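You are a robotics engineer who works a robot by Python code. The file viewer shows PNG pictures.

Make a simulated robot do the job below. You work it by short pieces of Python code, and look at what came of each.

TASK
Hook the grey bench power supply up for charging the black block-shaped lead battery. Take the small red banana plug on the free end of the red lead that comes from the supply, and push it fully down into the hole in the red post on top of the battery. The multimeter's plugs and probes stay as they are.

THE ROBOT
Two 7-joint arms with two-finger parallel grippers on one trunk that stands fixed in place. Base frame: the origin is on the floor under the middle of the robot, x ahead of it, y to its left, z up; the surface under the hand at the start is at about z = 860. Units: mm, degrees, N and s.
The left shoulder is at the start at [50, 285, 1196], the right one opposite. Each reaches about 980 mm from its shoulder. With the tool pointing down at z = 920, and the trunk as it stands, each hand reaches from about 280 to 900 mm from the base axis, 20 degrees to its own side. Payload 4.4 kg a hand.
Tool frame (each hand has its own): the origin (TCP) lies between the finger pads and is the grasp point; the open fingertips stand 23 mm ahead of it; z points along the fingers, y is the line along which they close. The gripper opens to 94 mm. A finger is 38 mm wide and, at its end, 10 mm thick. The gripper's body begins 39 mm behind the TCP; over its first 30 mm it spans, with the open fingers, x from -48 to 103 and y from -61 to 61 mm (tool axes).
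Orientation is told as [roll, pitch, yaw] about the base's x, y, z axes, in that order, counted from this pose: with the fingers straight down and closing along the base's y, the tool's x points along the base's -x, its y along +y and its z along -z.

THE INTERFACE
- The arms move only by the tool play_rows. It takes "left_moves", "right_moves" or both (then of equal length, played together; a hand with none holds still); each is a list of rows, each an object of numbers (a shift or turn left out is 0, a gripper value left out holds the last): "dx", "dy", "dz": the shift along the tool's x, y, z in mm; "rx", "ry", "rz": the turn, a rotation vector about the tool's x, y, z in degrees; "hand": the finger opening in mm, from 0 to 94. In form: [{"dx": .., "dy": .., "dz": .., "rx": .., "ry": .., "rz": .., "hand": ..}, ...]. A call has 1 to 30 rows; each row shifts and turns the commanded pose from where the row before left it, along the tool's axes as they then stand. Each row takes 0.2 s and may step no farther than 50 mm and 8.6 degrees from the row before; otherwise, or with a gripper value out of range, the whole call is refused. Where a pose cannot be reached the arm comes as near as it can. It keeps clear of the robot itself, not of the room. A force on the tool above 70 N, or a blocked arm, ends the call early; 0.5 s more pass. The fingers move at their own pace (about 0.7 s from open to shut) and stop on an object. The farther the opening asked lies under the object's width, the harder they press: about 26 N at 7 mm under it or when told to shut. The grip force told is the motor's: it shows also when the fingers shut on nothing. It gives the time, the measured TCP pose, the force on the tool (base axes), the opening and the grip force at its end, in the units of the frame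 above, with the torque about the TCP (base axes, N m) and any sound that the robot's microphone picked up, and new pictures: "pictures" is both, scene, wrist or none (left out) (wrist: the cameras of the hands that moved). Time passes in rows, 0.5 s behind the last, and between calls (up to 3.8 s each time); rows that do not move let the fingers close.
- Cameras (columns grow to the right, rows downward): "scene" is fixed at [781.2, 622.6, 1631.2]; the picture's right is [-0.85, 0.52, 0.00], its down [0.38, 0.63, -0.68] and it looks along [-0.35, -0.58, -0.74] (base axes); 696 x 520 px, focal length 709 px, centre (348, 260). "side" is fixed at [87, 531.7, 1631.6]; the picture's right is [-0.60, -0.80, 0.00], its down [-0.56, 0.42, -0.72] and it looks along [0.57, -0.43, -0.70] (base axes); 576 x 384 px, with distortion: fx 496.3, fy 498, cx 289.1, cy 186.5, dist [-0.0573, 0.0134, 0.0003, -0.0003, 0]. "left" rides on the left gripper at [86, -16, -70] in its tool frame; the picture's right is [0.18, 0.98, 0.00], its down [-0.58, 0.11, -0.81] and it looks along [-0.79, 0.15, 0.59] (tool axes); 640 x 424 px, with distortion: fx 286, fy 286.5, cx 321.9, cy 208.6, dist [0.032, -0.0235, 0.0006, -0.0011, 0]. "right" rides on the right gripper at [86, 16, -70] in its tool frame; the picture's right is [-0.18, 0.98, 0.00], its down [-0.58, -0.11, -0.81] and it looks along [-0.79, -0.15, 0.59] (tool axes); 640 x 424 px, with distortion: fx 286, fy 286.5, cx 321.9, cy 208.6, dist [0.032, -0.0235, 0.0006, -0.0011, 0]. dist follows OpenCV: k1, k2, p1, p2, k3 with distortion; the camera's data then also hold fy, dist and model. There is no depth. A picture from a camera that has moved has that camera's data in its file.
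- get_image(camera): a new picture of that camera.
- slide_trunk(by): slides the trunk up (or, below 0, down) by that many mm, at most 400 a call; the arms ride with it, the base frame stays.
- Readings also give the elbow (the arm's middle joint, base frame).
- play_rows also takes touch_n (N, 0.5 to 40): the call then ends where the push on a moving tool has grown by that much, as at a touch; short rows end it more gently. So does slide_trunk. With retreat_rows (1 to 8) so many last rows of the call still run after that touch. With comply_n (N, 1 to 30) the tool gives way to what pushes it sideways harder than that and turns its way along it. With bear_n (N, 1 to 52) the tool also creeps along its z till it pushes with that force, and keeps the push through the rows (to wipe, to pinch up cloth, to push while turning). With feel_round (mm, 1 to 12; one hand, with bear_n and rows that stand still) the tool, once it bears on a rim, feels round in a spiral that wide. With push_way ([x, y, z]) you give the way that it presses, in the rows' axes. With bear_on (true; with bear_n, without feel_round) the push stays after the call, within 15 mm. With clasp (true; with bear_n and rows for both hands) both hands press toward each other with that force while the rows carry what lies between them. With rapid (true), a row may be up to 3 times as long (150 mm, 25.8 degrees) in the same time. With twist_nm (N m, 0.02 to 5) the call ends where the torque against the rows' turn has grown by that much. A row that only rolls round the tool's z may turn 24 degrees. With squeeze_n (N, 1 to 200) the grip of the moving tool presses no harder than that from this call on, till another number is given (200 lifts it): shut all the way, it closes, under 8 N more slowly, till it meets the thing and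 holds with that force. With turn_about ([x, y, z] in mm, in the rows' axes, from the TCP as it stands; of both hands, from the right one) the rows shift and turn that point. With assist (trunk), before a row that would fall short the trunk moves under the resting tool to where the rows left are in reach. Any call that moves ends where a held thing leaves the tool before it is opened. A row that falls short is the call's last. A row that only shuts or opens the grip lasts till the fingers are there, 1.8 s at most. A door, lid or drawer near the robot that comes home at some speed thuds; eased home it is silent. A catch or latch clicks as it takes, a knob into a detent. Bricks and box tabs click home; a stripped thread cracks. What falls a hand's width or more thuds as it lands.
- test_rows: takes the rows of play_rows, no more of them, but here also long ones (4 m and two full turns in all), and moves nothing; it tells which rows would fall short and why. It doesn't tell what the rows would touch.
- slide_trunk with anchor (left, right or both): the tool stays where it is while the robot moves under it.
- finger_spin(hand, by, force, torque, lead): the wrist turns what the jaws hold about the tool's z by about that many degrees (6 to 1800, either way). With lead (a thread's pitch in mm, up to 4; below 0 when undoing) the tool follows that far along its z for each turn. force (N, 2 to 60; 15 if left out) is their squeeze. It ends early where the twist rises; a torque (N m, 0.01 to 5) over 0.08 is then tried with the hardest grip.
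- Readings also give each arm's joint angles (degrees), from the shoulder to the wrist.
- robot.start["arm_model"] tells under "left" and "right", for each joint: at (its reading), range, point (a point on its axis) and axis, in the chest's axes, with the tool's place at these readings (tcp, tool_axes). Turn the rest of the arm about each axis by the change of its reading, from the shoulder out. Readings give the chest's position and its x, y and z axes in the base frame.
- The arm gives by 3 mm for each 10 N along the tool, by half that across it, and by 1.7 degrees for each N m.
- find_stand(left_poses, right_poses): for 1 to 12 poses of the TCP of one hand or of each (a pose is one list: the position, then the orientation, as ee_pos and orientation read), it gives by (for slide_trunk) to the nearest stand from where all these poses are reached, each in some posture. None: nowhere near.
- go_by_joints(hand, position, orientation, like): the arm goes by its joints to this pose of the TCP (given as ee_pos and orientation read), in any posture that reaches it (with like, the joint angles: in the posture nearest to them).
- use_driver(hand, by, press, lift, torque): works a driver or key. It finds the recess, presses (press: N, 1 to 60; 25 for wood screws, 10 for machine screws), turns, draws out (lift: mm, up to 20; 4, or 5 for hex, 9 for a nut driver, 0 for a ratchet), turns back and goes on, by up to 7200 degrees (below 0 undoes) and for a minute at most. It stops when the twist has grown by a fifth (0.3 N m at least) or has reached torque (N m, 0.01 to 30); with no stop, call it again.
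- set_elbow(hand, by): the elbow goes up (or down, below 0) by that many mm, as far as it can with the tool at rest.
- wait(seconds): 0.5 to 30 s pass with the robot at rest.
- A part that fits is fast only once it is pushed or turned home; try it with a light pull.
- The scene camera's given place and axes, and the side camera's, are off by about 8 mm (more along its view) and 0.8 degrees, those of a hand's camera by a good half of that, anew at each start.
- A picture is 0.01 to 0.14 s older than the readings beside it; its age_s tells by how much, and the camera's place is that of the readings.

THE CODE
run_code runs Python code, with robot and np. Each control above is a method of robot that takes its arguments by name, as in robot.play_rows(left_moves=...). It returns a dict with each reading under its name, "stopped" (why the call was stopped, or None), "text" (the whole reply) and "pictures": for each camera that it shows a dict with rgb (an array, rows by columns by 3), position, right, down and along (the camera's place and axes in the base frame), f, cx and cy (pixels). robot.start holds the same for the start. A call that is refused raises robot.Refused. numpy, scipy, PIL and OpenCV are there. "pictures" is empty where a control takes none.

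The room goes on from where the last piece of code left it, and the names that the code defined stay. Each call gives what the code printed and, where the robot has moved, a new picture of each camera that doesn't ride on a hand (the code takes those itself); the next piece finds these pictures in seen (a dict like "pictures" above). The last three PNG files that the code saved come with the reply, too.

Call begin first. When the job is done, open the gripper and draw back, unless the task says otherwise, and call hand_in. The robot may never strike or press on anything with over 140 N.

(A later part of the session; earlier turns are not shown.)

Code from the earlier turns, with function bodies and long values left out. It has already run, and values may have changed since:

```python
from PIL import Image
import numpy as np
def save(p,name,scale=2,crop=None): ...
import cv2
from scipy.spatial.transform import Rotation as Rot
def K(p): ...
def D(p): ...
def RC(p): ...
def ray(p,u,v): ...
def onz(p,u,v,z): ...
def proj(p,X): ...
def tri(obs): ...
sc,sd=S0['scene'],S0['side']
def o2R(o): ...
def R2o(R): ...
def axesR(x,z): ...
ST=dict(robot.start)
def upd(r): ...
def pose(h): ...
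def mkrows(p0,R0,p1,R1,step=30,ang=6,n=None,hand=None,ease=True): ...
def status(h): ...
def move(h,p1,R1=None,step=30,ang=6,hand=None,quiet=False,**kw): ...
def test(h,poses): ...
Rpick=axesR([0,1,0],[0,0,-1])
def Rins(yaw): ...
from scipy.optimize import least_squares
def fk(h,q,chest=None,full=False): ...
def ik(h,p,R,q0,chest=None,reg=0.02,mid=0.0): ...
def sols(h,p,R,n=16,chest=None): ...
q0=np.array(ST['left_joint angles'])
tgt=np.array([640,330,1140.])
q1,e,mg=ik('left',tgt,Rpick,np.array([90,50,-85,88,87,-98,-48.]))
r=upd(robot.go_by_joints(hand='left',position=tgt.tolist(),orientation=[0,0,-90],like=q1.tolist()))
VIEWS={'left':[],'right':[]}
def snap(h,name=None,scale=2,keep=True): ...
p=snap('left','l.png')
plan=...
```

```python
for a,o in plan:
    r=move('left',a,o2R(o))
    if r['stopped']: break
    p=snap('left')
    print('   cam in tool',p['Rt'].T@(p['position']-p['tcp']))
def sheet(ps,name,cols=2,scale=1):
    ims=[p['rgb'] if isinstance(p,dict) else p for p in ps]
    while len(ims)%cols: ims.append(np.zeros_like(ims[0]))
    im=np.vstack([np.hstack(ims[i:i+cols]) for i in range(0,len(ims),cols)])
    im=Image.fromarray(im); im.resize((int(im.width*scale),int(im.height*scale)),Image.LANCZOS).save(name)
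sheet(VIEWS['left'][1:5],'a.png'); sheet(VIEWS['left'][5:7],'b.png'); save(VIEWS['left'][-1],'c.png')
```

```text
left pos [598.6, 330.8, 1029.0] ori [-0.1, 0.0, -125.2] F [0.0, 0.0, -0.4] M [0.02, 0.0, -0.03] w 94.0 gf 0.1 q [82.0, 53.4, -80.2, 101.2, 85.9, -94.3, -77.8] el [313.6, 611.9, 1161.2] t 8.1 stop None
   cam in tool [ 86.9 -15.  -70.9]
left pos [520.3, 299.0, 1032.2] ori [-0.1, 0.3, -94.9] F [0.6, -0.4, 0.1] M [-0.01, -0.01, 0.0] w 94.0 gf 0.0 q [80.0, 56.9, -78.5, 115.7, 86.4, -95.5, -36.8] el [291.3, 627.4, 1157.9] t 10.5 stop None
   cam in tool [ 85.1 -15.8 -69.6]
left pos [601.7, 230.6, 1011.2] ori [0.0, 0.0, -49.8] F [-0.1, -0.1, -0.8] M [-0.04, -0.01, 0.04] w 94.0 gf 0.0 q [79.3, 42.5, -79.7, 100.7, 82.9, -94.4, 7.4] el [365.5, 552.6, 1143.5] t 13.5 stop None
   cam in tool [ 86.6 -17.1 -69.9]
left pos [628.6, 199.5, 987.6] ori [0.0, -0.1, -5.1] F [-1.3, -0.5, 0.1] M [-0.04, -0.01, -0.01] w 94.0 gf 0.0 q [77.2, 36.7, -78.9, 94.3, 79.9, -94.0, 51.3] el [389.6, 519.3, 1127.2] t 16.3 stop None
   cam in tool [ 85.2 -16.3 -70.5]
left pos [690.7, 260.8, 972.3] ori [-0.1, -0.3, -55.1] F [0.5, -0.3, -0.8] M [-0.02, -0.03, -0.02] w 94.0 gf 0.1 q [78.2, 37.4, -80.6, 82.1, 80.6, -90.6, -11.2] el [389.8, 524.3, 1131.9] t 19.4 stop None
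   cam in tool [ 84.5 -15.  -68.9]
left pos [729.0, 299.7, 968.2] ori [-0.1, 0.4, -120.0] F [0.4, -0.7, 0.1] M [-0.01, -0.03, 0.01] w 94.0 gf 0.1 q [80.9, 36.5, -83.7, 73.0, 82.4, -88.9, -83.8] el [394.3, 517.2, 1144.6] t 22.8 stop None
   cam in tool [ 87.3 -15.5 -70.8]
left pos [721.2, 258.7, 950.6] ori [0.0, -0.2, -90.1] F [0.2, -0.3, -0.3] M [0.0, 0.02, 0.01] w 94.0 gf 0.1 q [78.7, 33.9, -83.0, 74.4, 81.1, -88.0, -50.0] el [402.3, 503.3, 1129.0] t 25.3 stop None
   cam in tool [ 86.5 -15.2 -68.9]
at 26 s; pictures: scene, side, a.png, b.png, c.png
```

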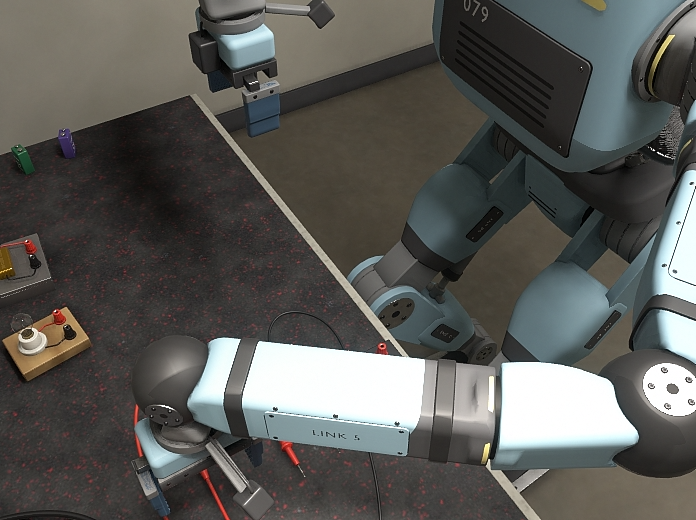

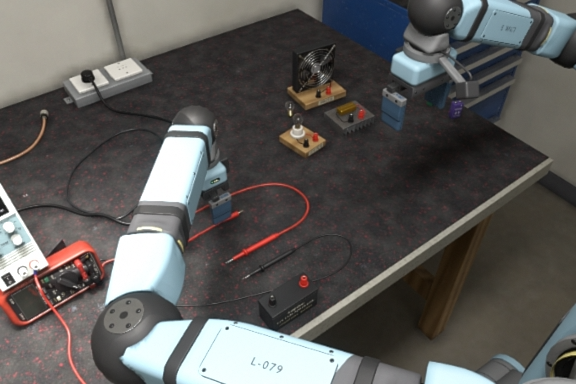

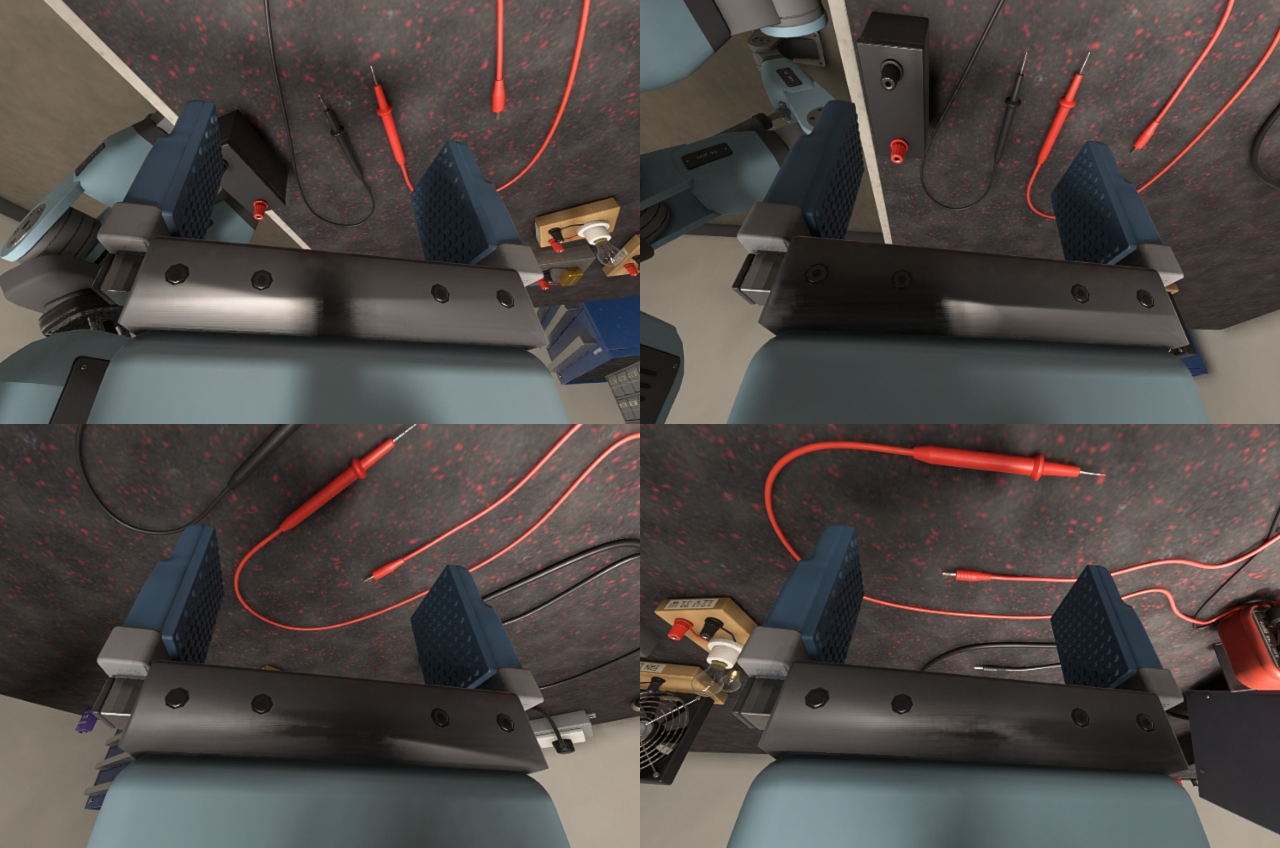

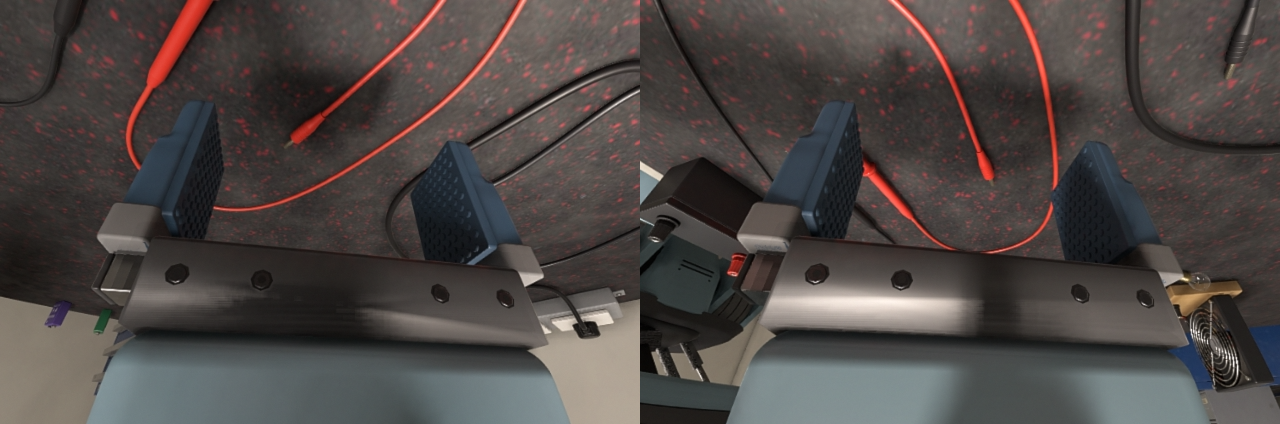

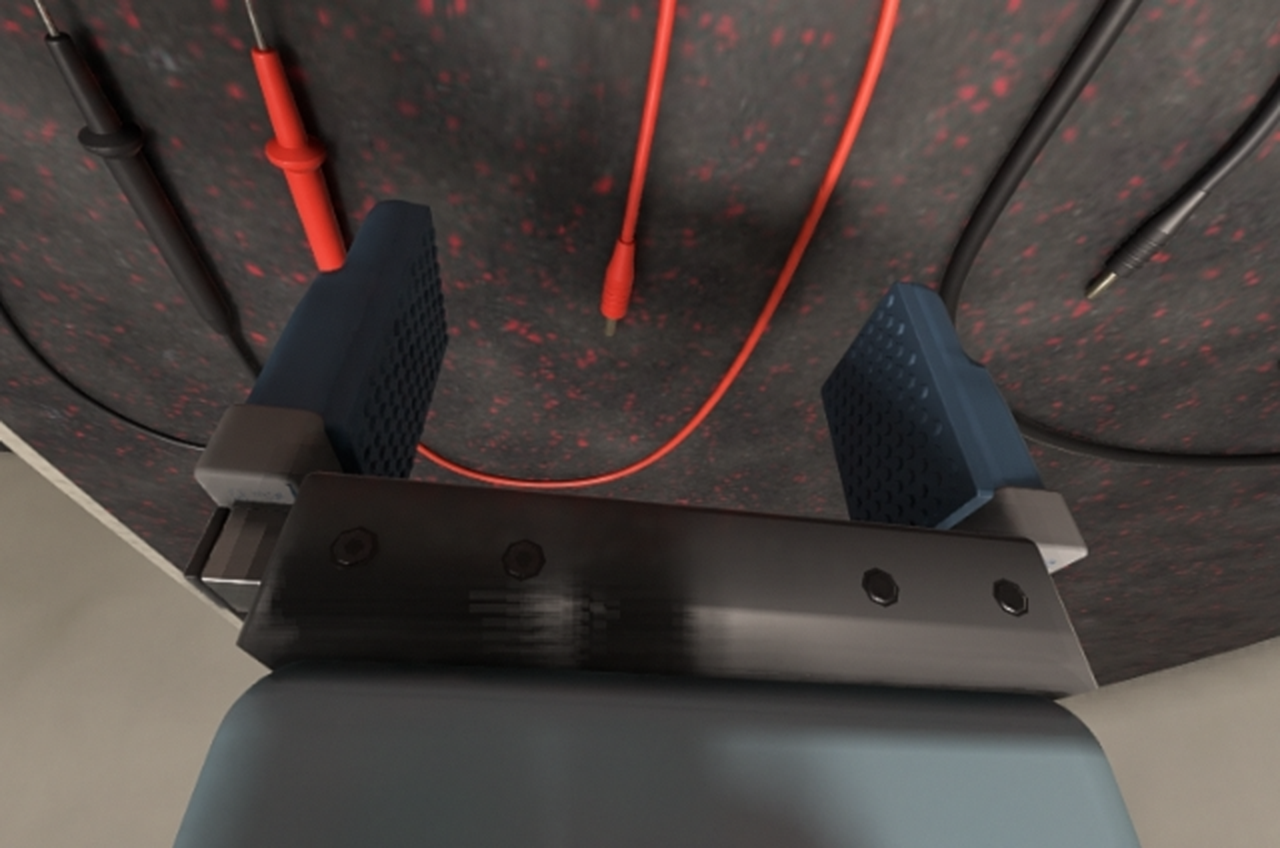

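```python
def rectify(p,z=860,x0=430,x1=900,y0=30,y1=450,res=0.5):
    xs=np.arange(x0,x1,res); ys=np.arange(y0,y1,res)
    X,Y=np.meshgrid(xs,ys); P=np.c_[X.ravel(),Y.ravel(),np.full(X.size,z)]
    c=(P-p['position'])@RC(p); zc=np.maximum(c[:,2],1e-3); x=c[:,0]/zc; y=c[:,1]/zc
    k1,k2,p1,p2,k3=D(p); r2=x*x+y*y; ok=(c[:,2]>10)&(r2<2.2); g=1+k1*r2+k2*r2**2
    xd=x*g+2*p1*x*y+p2*(r2+2*x*x); yd=y*g+p1*(r2+2*y*y)+2*p2*x*y
    Km=K(p); u=Km[0,0]*xd+Km[0,2]; v=Km[1,1]*yd+Km[1,2]; u[~ok]=-10
    u=u.reshape(X.shape).astype('f4'); v=v.reshape(X.shape).astype('f4')
    return cv2.remap(p['rgb'],u,v,cv2.INTER_CUBIC),u,v
def handmask(p,h):
    m=np.ones(p['rgb'].shape[:2],np.uint8)*255
    if h=='left':
        cv2.fillPoly(m,[np.array([[0,232],[90,232],[92,200],[118,195],[150,132],[180,94],[222,96],[230,170],[216,232],[410,252],[404,192],[444,135],[474,138],[525,240],[550,255],[640,255],[640,424],[0,424]])],0)
    elif h=='right':
        cv2.fillPoly(m,[np.array([[0,255],[85,255],[110,235],[165,130],[198,126],[240,188],[226,252],[442,230],[424,165],[438,84],[475,84],[510,125],[552,190],[585,200],[585,232],[640,232],[640,424],[0,424]])],0)
    return m
def blobs(p,h,z=860):
    im,u,v=rectify(p,z); m=cv2.remap(handmask(p,h),u,v,cv2.INTER_NEAREST)
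    f=im.astype('f4'); red=(f[...,0]-0.5*(f[...,1]+f[...,2]))/(cv2.GaussianBlur(f[...,1],(0,0),12)+10)
    big=cv2.dilate(((f[...,0]>165)&(f[...,0]-f[...,1]>100)).astype('u1'),np.ones((15,15)))
    m=cv2.erode(m,np.ones((7,7))); good=(m>0)&(big==0)&(v<300)
    return red,good,u,v,im
def nominal(h):
    ps=[p for p in VIEWS[h]]
    t=np.array([86.,-16 if h=='left' else 16,-70]); Rm=Rot.from_matrix([p['Rt'].T@RC(p) for p in ps]).mean().as_matrix()
    return t,Rm
RB=[blobs(p,'left') for p in VIEWS['left']]
sheet([b[4]*b[1][...,None].astype('u1') for b in RB],'a.png',4,0.45)
tn,Rn=nominal('left')
for p in VIEWS['left']:
    Rt=RC(p)@Rn.T; print(p['position']-Rt@tn,p['tcp'],np.round(R2o(Rt),2).tolist(),np.round(R2o(p['Rt']),2).tolist())
```

```text
[ 639.1  329.7 1140.4] [ 640.2  329.3 1140.4] [0.05, 0.05, -89.86] [0.1, -0.1, -89.9]
[ 600.2  331.1 1029.6] [ 598.6  330.9 1028.9] [-0.12, 0.08, -125.09] [-0.1, 0.0, -125.2]
[ 520.3  298.1 1032. ] [ 520.2  299.  1032.4] [-0.06, 0.29, -95.06] [-0.1, 0.3, -95.0]
[ 600.3  229.9 1011.3] [ 601.7  230.3 1011.4] [-0.01, -0.0, -49.88] [0.0, 0.0, -49.8]
[629.3 199.1 988. ] [628.5 199.6 987.5] [-0.07, -0.08, -5.1] [0.0, -0.1, -5.1]
[692.4 259.8 971.5] [690.6 260.6 972.4] [-0.02, -0.27, -55.05] [-0.2, -0.2, -54.9]
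[730.  300.6 968.9] [728.9 299.7 968.2] [-0.21, 0.4, -119.91] [-0.1, 0.4, -120.0]
[722.1 259.3 950. ] [721.2 259.  950.8] [-0.16, -0.37, -90.15] [-0.2, -0.2, -90.2]
at 26 s; pictures: a.png
```

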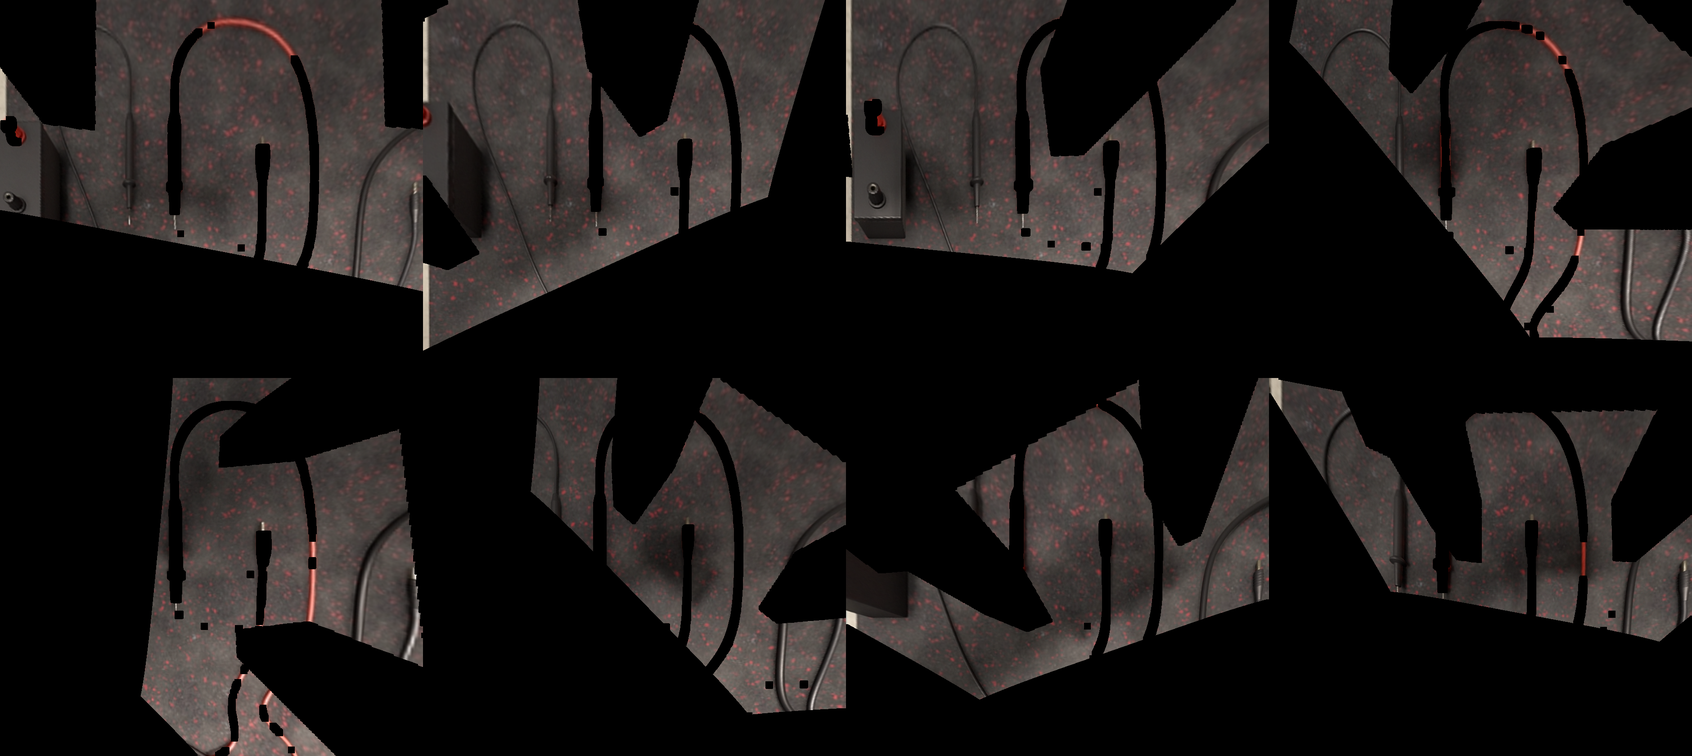

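```python
def undist(p,uv): return cv2.undistortPoints(np.array(uv,float).reshape(-1,1,2),K(p),D(p))[:,0]
def matchpairs(ps,RBs,pairs=None,hw=24,sr=26,stride=28,thr=0.72):
    out=[]
    n=len(ps)
    reds=[cv2.GaussianBlur(np.clip(b[0],0,1.0)*b[1],(0,0),1.2).astype('f4') for b in RBs]
    for i in range(n):
        for j in range(i+1,n):
            if pairs is not None and (i,j) not in pairs: continue
            a,b=reds[i],reds[j]; ga,gb=RBs[i][1],RBs[j][1]; H,W=a.shape; m=[]
            for y in range(hw+sr,H-hw-sr,stride):
                for x in range(hw+sr,W-hw-sr,stride):
                    if not ga[y-hw:y+hw+1,x-hw:x+hw+1].all() or not gb[y-hw:y+hw+1,x-hw:x+hw+1].mean()>0.9: continue
                    c=cv2.matchTemplate(b[y-hw-sr:y+hw+sr+1,x-hw-sr:x+hw+sr+1],a[y-hw:y+hw+1,x-hw:x+hw+1],cv2.TM_CCOEFF_NORMED)
                    _,mx,_,(cx,cy)=cv2.minMaxLoc(c)
                    if mx<thr or min(cx,cy)==0 or max(cx,cy)==2*sr: continue
                    dx=0.5*(c[cy,cx-1]-c[cy,cx+1])/(c[cy,cx-1]-2*mx+c[cy,cx+1]); dy=0.5*(c[cy-1,cx]-c[cy+1,cx])/(c[cy-1,cx]-2*mx+c[cy+1,cx])
                    x2,y2=x+cx+dx-sr,y+cy+dy-sr
                    g=lambda M:float(cv2.getRectSubPix(M,(1,1),(float(x2),float(y2)))[0,0])
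                    m.append([RBs[i][2][y,x],RBs[i][3][y,x],g(RBs[j][2]),g(RBs[j][3])])
            if len(m)>=4:
                m=np.array(m); out.append((i,j,undist(ps[i],m[:,:2]),undist(ps[j],m[:,2:])))
    return out
def toolprior(p,h):
    tn,Rn=NOM[h]; Ra=RC(p)@Rn.T; Rt=Rot.from_matrix([Ra,p['Rt']]).mean().as_matrix()
    return 0.5*(p['position']-Ra@tn+p['tcp']),Rt
NOM={'left':nominal('left')}
MP=matchpairs(VIEWS['left'],RB); print([(i,j,len(a)) for i,j,a,b in MP])
def BA(ps,hs,MP,x0=None):
    n=len(ps); pri=[toolprior(p,h) for p,h in zip(ps,hs)]; hl=sorted(set(hs))
    def cams(x):
        out=[]
        for k in range(n):
            e=x[13+6*k:19+6*k]; c=x[1:7] if hs[k]=='left' else x[7:13]; tn,Rn=NOM[hs[k]]
            Rt=Rot.from_rotvec(np.radians(e[3:])).as_matrix()@pri[k][1]; t=pri[k][0]+e[:3]
            out.append((t+Rt@(tn+c[:3]),Rt@Rot.from_rotvec(np.radians(c[3:])).as_matrix()@Rn,t,Rt))
        return out
    def f(x):
        cs=cams(x); res=[]
        for i,j,a,b in MP:
            d=np.c_[a,np.ones(len(a))]@cs[i][1].T; P=cs[i][0]+d*((860+x[0]-cs[i][0][2])/d[:,2])[:,None]
            c=(P-cs[j][0])@cs[j][1]; res.append(((c[:,:2]/c[:,2:]-b)*286/0.6).ravel())
        r=np.concatenate(res); r=np.sign(r)*np.sqrt(2*(np.sqrt(1+r*r)-1))
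        return np.r_[r,x[0]/10,x[1:13]/np.tile([4,4,4,.5,.5,.5],2),x[13:]/np.tile([.45,.45,.45,.08,.08,.08],n)]
    s=least_squares(f,np.zeros(13+6*n) if x0 is None else x0)
    cov=np.linalg.inv(s.jac.T@s.jac); 
    print('rms',np.sqrt(np.mean(s.fun[:-13-6*n]**2))*0.6,'x',s.x[:13].round(2).tolist(),'sd',np.sqrt(np.diag(cov))[:13].round(2).tolist())
    print(s.x[13:].reshape(-1,6).round(2).tolist())
    return s.x,cams(s.x)
xb,cs=BA(VIEWS['left'],['left']*8,MP)
```

```text
[(0, 1, 177), (0, 2, 158), (0, 3, 162), (0, 4, 119), (0, 5, 124), (0, 6, 121), (0, 7, 118), (1, 2, 200), (1, 3, 130), (1, 4, 56), (1, 5, 85), (1, 6, 75), (1, 7, 91), (2, 3, 111), (2, 4, 74), (2, 5, 97), (2, 6, 59), (2, 7, 71), (3, 4, 94), (3, 5, 114), (3, 6, 92), (3, 7, 101), (4, 5, 82), (4, 6, 90), (4, 7, 59), (5, 6, 48), (5, 7, 47), (6, 7, 71)]
rms 0.20619722740073332 x [-3.49, 3.46, -3.84, -0.89, 0.22, -0.01, -0.11, 0.0, -0.0, 0.0, -0.0, 0.0, -0.0] sd [3.73, 0.39, 0.41, 3.7, 0.03, 0.03, 0.13, 4.0, 4.0, 4.0, 0.5, 0.5, 0.5]
[[-0.14, 0.55, -0.22, -0.04, -0.04, 0.03], [-0.22, -0.04, -0.58, 0.02, -0.03, 0.06], [-0.13, 0.2, -0.24, -0.03, 0.09, -0.05], [-0.08, -0.6, -0.28, -0.02, 0.02, -0.04], [0.29, 0.16, 0.3, -0.04, 0.01, 0.03], [-0.22, 0.19, 0.49, 0.02, 0.0, -0.04], [0.51, -0.61, 0.45, -0.01, -0.03, 0.01], [-0.02, 0.14, 0.08, 0.02, -0.06, 0.01]]
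at 26 s; pictures: none, as the robot has not moved
```

```python
def setcam(p,t,R):
    q=dict(p); q['position']=t; q['right'],q['down'],q['along']=R[:,0],R[:,1],R[:,2]; return q
CV=[setcam(p,c[0],c[1]) for p,c in zip(VIEWS['left'],cs)]
zt=860+xb[0]
def gridrect(p,z,x0,x1,y0,y1,res=0.1,st=5):
    im=rectify(p,z,x0,x1,y0,y1,res)[0].copy()
    for x in range(int(np.ceil(x0/st))*st,int(x1),st):
        c=int((x-x0)/res); cv2.line(im,(c,0),(c,12),(255,255,0),1)
        if x%10==0: cv2.putText(im,str(x),(c-12,24),0,0.4,(255,255,0),1)
    for y in range(int(np.ceil(y0/st))*st,int(y1),st):
        c=int((y-y0)/res); cv2.line(im,(0,c),(im.shape[1],c),(0,255,255) ,1) if y%10==0 else cv2.line(im,(0,c),(12,c),(255,255,0),1)
        if y%10==0: cv2.putText(im,str(y),(2,c-3),0,0.4,(255,255,0),1)
    return im
sheet([gridrect(CV[i],zt+5,705,740,175,245) for i in (3,4,5,6,7)],'a.png',5,1)
```

```text
at 26 s; pictures: a.png
```

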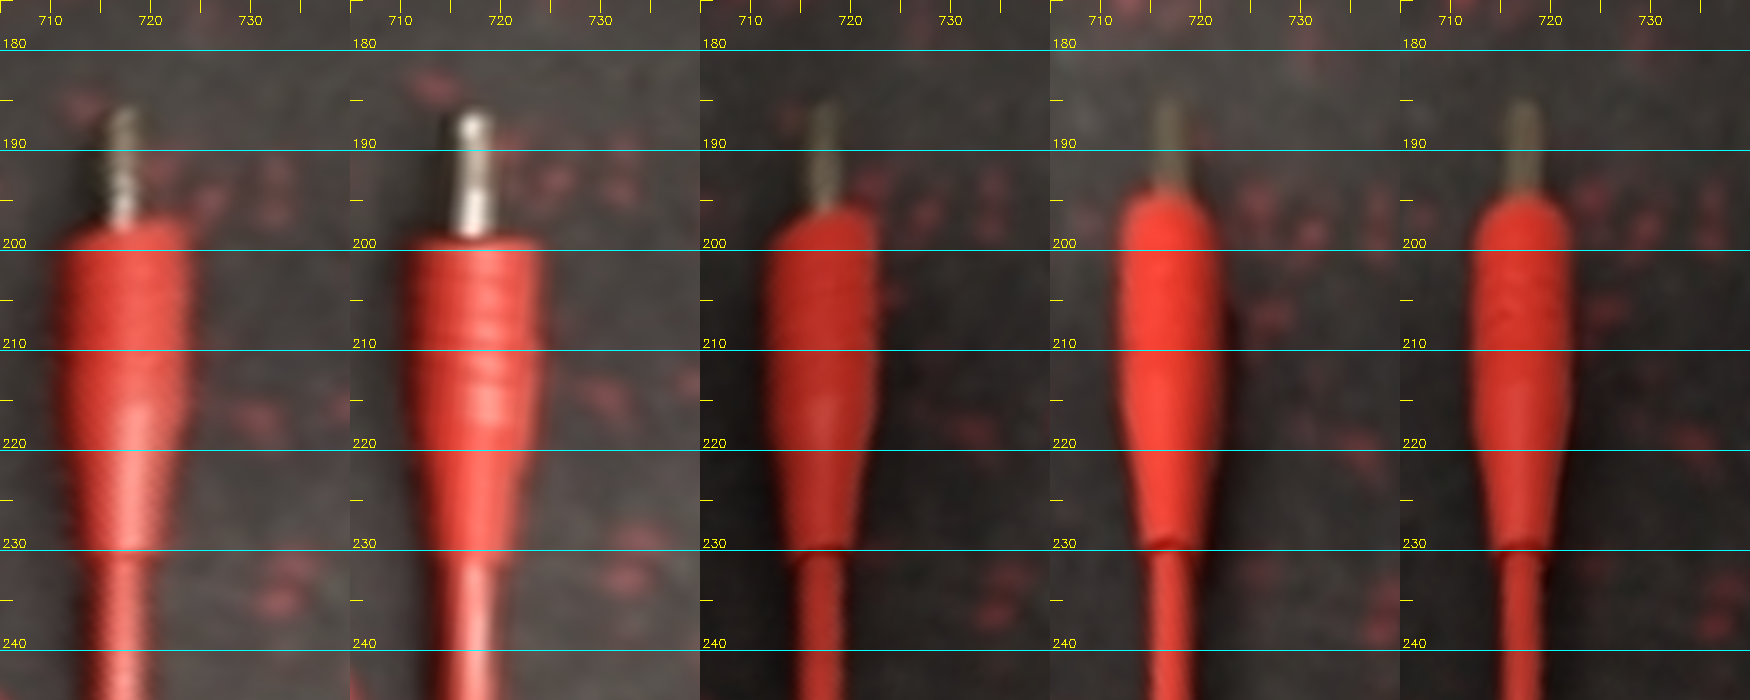

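```python
def RH(head,tilt):
    h=np.array([np.cos(np.radians(head)),np.sin(np.radians(head)),0]);Z=np.array([0,0,1.]);t=np.radians(tilt)
    return axesR(-h*np.cos(t)-Z*np.sin(t),h*np.sin(t)-Z*np.cos(t))
for a,hd,tl in [((500,0,1100),70,10),((485,105,950),90,30),((560,125,960),135,25)]:
    print(a,hd,tl); sols('right',a,RH(hd,tl),12)
status('right')
```

```text
(500, 0, 1100) 70 10
  q [ 141.9    1.1 -139.3  108.   -31.    37.5  166. ] margin 6 elbow [ 321.2 -280.7 1518.6]
  q [ 100.4   21.9  -92.6  108.   -83.1   78.6 -164. ] margin 8 elbow [ 440.7 -423.7 1268.4]
  q [101.2  21.9 -93.4 108.   97.4 -78.   15.9] margin 36 elbow [ 439.9 -423.5 1273. ]
(485, 105, 950) 90 30
  q [ 121.6   -7.6 -140.3  102.6  -14.4   10.3  129.1] margin 7 elbow [ 411.3 -217.3 1401.3]
  q [  53.5   10.1  -65.4  102.6 -117.8   81.8  168.6] margin 3 elbow [ 390.  -341.2  956.2]
  q [ 62.1  13.2 -74.8 102.6  68.5 -73.2  -7.3] margin 36 elbow [ 417.8 -362.3 1008.6]
(560, 125, 960) 135 25
  q [  95.9    1.4 -111.5   75.9  -53.1   61.8  106.1] margin 24 elbow [ 468.9 -276.9 1233.3]
  q [ 78.6   4.2 -86.9  75.9 101.1 -78.6 -66. ] margin 27 elbow [ 462.3 -296.2 1115. ]
right pos [510.1, -40.1, 1160.2] ori [0.0, 0.0, 0.0] F [0.2, 0.3, -1.4] M [0.01, 0.0, -0.01] w 94.0 gf 0.0 q [86.9, 20.1, -68.9, 104.3, -87.8, 110.1, -96.0] el [451.0, -410.4, 1181.7] t 25.8 stop None
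at 26 s; pictures: none, as the robot has not moved
```

```python
tg=np.array([500,-20,1100.]); Rr=RH(60,25)
q1,e,mg=ik('right',tg,Rr,np.array([85,22,-80,108,90,-75,15.]));print(q1,e,mg)
q0=np.array(ST['right_joint angles'])
for s in np.linspace(0,1,7):
    P,R,pts=fk('right',q0+(q1-q0)*s,full=True); print(P,R[:,2].round(2).tolist(),pts[3],pts[5])
try:
    r=upd(robot.go_by_joints(hand='right',position=tg.tolist(),orientation=R2o(Rr).tolist(),like=q1.tolist())); status('right')
    p=snap('right','r.png')
except robot.Refused as e: print('refused',e)
```

```text
[ 87.7  29.2 -80.2 116.4  80.6 -76.4  27.6] 0.00244547519412065 27.615427749065887
[ 509.4  -40.8 1159.2] [-0.0, 0.0, -1.0] [ 450.7 -412.1 1182.8] [ 509.5  -40.9 1321.2]
[ 435.8   33.6 1184.9] [-0.41, 0.49, -0.77] [ 447.3 -422.5 1183.3] [ 502.8  -46.3 1308.9]
[ 407.2   79.1 1261.7] [-0.55, 0.81, -0.21] [ 443.6 -432.8 1183.8] [ 495.8  -52.  1296.5]
[ 453.6   96.4 1317.3] [-0.22, 0.95, 0.21] [ 439.6 -443.  1184.3] [ 488.7  -58.2 1284. ]
[ 528.7   88.9 1290.8] [0.29, 0.95, 0.12] [ 435.4 -453.1 1184.8] [ 481.4  -64.9 1271.5]
[ 554.9   51.7 1193. ] [0.5, 0.76, -0.41] [ 430.9 -463.2 1185.2] [ 473.7  -71.9 1259.1]
[ 500.  -20. 1100.] [0.21, 0.37, -0.91] [ 426.1 -473.1 1185.6] [ 465.8  -79.3 1246.8]
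right pos [499.5, -19.8, 1100.6] ori [0.2, -24.8, 59.9] F [0.7, 0.1, 1.1] M [-0.02, -0.03, 0.01] w 94.0 gf 0.0 q [86.3, 29.0, -78.5, 116.3, 80.3, -77.8, 27.3] el [426.0, -471.4, 1176.4] t 30.8 stop None
at 31 s; pictures: scene, side, r.png
```

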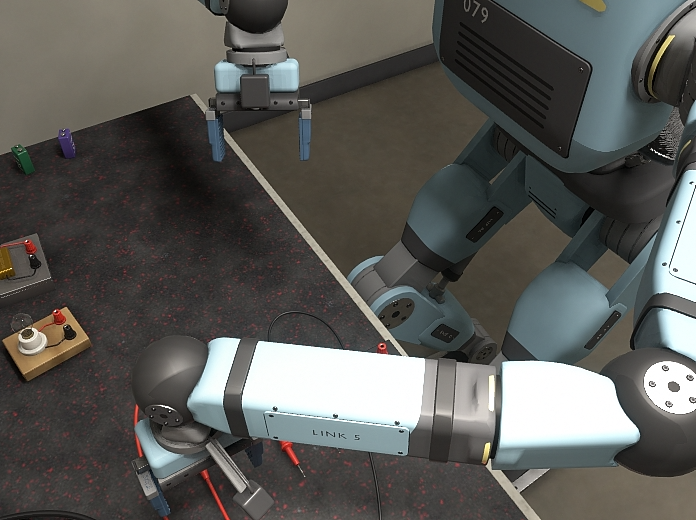

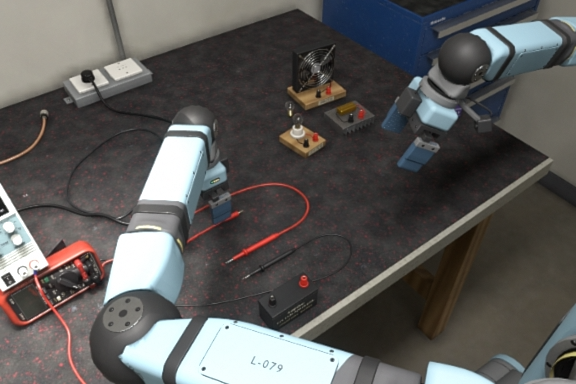

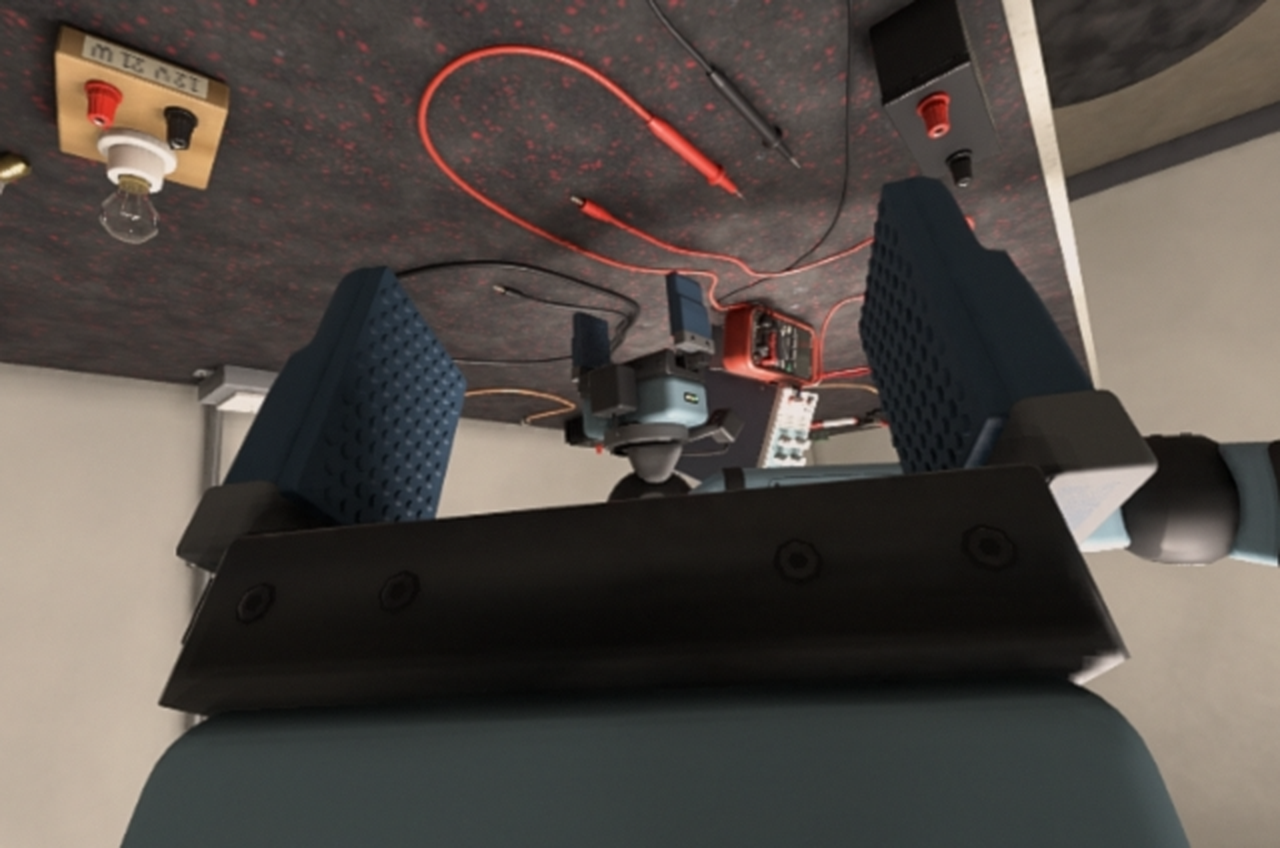

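```python
planR=[((540,70,1010),RH(45,0)),((500,130,1010),RH(80,-8)),((570,125,1000),RH(125,0)),((555,125,960),RH(135,25)),((490,100,955),RH(90,30))]
r=test('right',planR)
if 'every row' in r['text']:
    for a,R in planR:
        r=move('right',a,R)
        if r['stopped']: break
        snap('right')
def flip(p): return np.ascontiguousarray(p['rgb'][::-1,::-1])
sheet([flip(p) for p in VIEWS['right'][1:5]],'a.png'); sheet([flip(VIEWS['right'][-1])],'b.png',1,2)
```

```text
every row is in reach
right pos [539.6, 70.0, 1009.5] ori [0.0, 0.0, 44.6] F [0.3, 0.7, 0.4] M [0.0, -0.01, -0.03] w 94.0 gf 0.1 q [85.6, 8.0, -88.2, 90.6, 85.6, -91.3, 37.8] el [467.2, -323.5, 1165.1] t 33.2 stop None
right pos [499.9, 129.5, 1010.5] ori [0.0, 8.1, 80.0] F [0.1, -0.2, 0.7] M [0.0, 0.02, 0.01] w 94.0 gf 0.2 q [86.9, -2.5, -90.2, 85.1, 88.0, -97.6, 7.7] el [467.5, -246.5, 1172.0] t 35.9 stop None
right pos [571.2, 124.6, 998.6] ori [-0.1, 0.0, 125.4] F [0.3, 0.8, 0.0] M [0.02, 0.01, -0.03] w 94.0 gf 0.0 q [86.5, -0.4, -90.6, 77.6, 86.7, -88.6, -47.3] el [468.2, -260.7, 1171.0] t 38.8 stop None
right pos [554.4, 126.4, 960.0] ori [-0.4, -25.0, 135.3] F [-0.1, -0.4, 0.5] M [-0.06, -0.01, -0.02] w 94.0 gf 0.1 q [75.1, 4.1, -82.3, 77.0, 96.4, -81.7, -64.8] el [457.9, -294.6, 1092.1] t 41.1 stop None
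right pos [489.2, 100.6, 955.5] ori [0.5, -29.7, 89.8] F [0.3, -0.1, -0.5] M [0.01, -0.03, 0.0] w 94.0 gf 0.1 q [71.3, 15.2, -83.8, 102.3, 75.6, -65.3, -5.1] el [439.8, -374.7, 1070.1] t 43.8 stop None
at 44 s; pictures: scene, side, a.png, b.png
```

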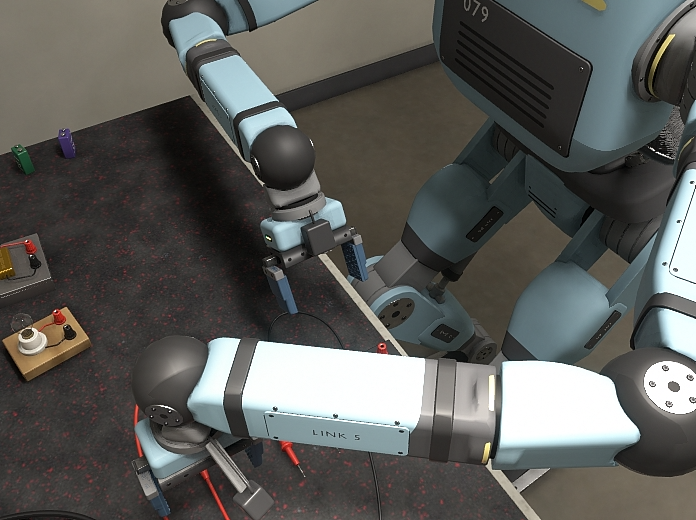

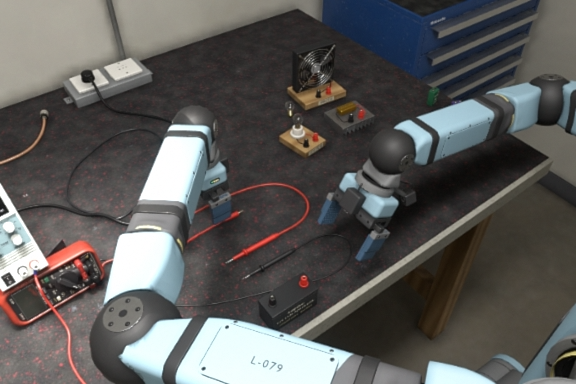

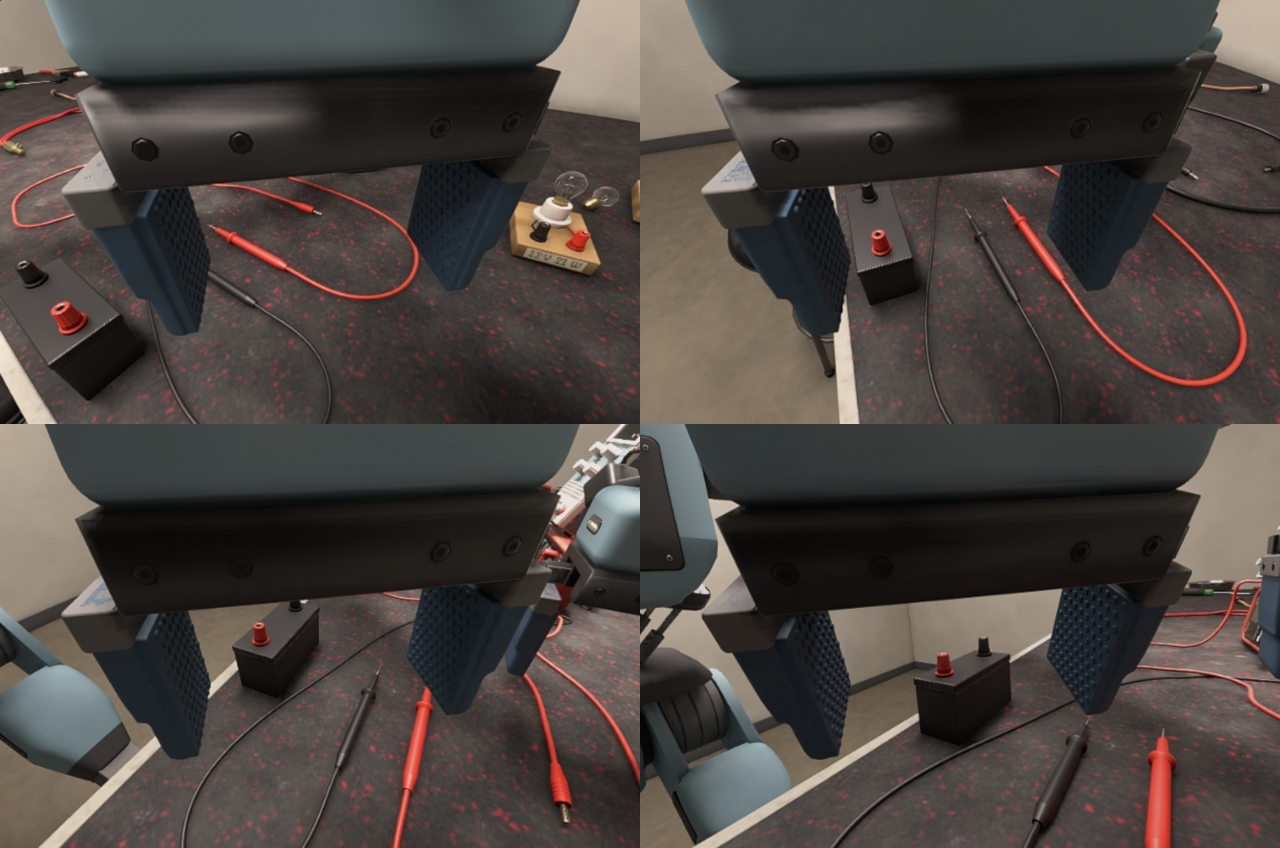

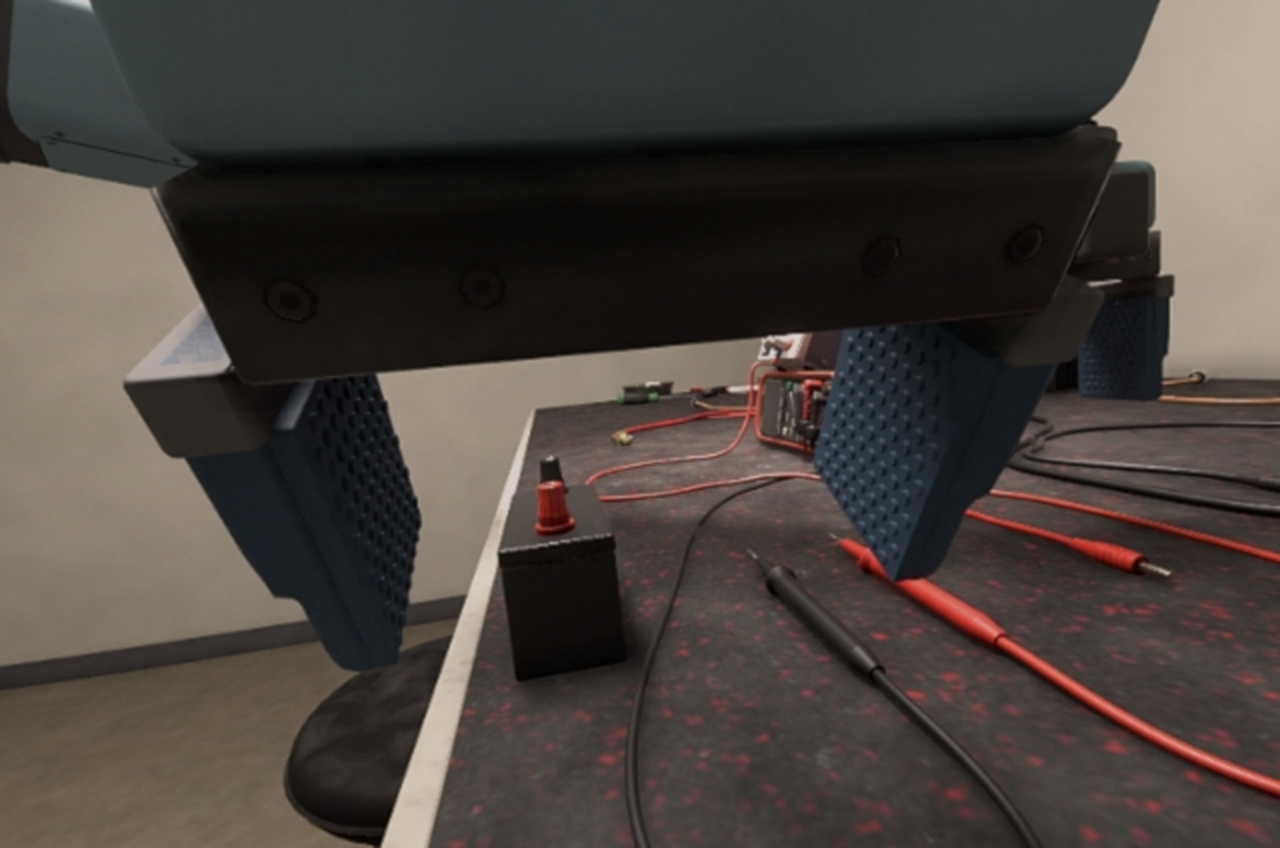

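```python
NOM['right']=nominal('right')
PS=VIEWS['left']+VIEWS['right']; HS=['left']*len(VIEWS['left'])+['right']*len(VIEWS['right'])
PSc=CV+VIEWS['right']
RB=[blobs(p,h,857) for p,h in zip(PSc,HS)]
MP=matchpairs(PS,RB,thr=0.78); print([(i,j,len(a)) for i,j,a,b in MP if j>=8])
xb,cs=BA(PS,HS,MP)
CV=[setcam(p,c[0],c[1]) for p,c in zip(PS,cs)]
def crop(p,X,hw=20,sc=10):
    u,v=proj(p,X); u0,v0=int(round(u))-hw,int(round(v))-hw
    im=np.array(Image.fromarray(p['rgb']).crop((u0,v0,u0+2*hw,v0+2*hw)).resize((2*hw*sc,2*hw*sc),Image.BICUBIC))
    return im,(u0,v0,sc)
def c2uv(o,x,y): return o[0]+(x+0.5)/o[2]-0.5,o[1]+(y+0.5)/o[2]-0.5
idx=[0,1,2,8,9,10,11,12]
cr=[crop(CV[i],[474,207,922]) for i in idx]
sheet([c[0] for c in cr],'a.png',4)
```

```text
[(0, 8, 190), (0, 9, 155), (0, 10, 138), (0, 11, 96), (0, 12, 55), (0, 13, 89), (1, 8, 134), (1, 9, 110), (1, 10, 157), (1, 11, 156), (1, 12, 95), (1, 13, 104), (2, 8, 120), (2, 9, 108), (2, 10, 151), (2, 11, 126), (2, 12, 73), (2, 13, 90), (3, 8, 131), (3, 9, 126), (3, 10, 82), (3, 11, 71), (3, 12, 16), (3, 13, 51), (4, 8, 116), (4, 9, 88), (4, 10, 48), (4, 11, 30), (4, 12, 40), (4, 13, 44), (5, 8, 76), (5, 9, 79), (5, 10, 63), (5, 11, 40), (5, 13, 24), (6, 8, 78), (6, 9, 80), (6, 10, 54), (6, 11, 62), (6, 12, 27), (6, 13, 41), (7, 8, 66), (7, 9, 73), (7, 10, 56), (7, 11, 47), (7, 12, 20), (7, 13, 35), (8, 9, 159), (8, 10, 176), (8, 11, 119), (8, 12, 97), (8, 13, 214), (9, 10, 116), (9, 11, 81), (9, 12, 31), (9, 13, 84), (10, 11, 119), (10, 12, 98), (10, 13, 131), (11, 12, 108), (11, 13, 139), (12, 13, 84)]
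rms 0.26185470680260636 x [-0.0, 3.33, -3.4, -4.1, 0.23, 0.03, -0.03, -2.72, 0.43, -1.69, -0.25, 0.04, 0.06] sd [0.71, 0.29, 0.3, 0.73, 0.03, 0.03, 0.07, 0.35, 0.36, 0.71, 0.04, 0.03, 0.07]
[[0.05, 0.35, -0.21, -0.01, -0.01, 0.03], [-0.1, 0.16, -0.45, 0.05, 0.0, 0.06], [-0.06, 0.35, -0.22, -0.01, 0.08, -0.02], [0.01, -0.56, -0.31, 0.01, 0.01, -0.03], [0.53, 0.17, 0.09, 0.02, -0.05, 0.04], [-0.26, 0.1, 0.6, 0.05, 0.0, -0.05], [0.45, -0.48, 0.45, -0.02, 0.02, -0.01], [-0.17, 0.18, 0.1, 0.01, -0.03, -0.0], [-0.07, -0.08, -0.78, 0.02, -0.07, -0.09], [0.02, -0.39, 0.52, 0.03, -0.04, 0.05], [0.15, 0.34, 0.02, 0.05, 0.01, 0.03], [0.0, 0.05, -0.18, 0.03, -0.05, 0.03], [-0.55, -0.0, 0.45, -0.13, -0.03, 0.02], [-0.01, -0.2, -0.08, -0.03, 0.08, -0.0]]
at 44 s; pictures: a.png
```

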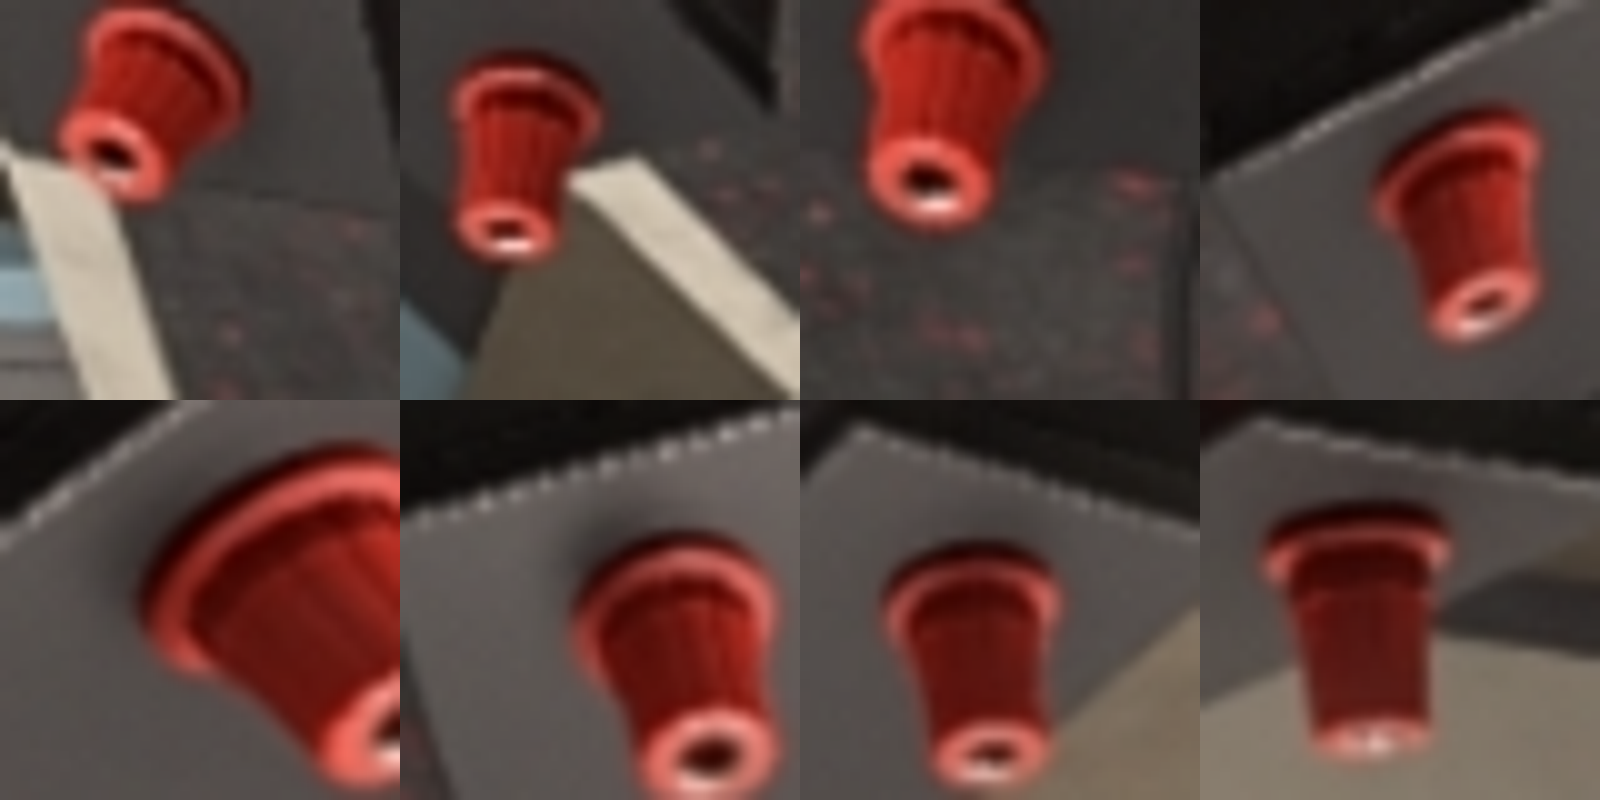

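```python
pts={0:(113,158),1:(108,232),2:(131,183),8:(284,305),10:(309,357),11:(192,355),12:(172,340)}
obs=[(CV[i],*c2uv(cr[idx.index(i)][1],*xy)) for i,xy in pts.items()]
POST,res=tri(obs); print(POST.round(2).tolist(),res)
sheet([gridrect(CV[i],POST[2],POST[0]-15,POST[0]+15,POST[1]-15,POST[1]+15,0.075) for i in idx],'a.png',4)
sheet([gridrect(CV[i],865,700,735,175,245) for i in (4,6,7,9,11)],'b.png',5,1)
# stool top centre, seen in two right-hand views
print('stool',tri([(CV[13],639-400/2,423-735/2),(CV[10],639-(745-640),423-250)]))
```

```text
[469.83, 217.07, 930.48] [0.1, 0.1, 0.2, 0.2, 0.2, 0.0, 0.2]
stool (array([306.6, 421.2, 732.7]), [33.0, 33.0])
at 44 s; pictures: a.png, b.png
```

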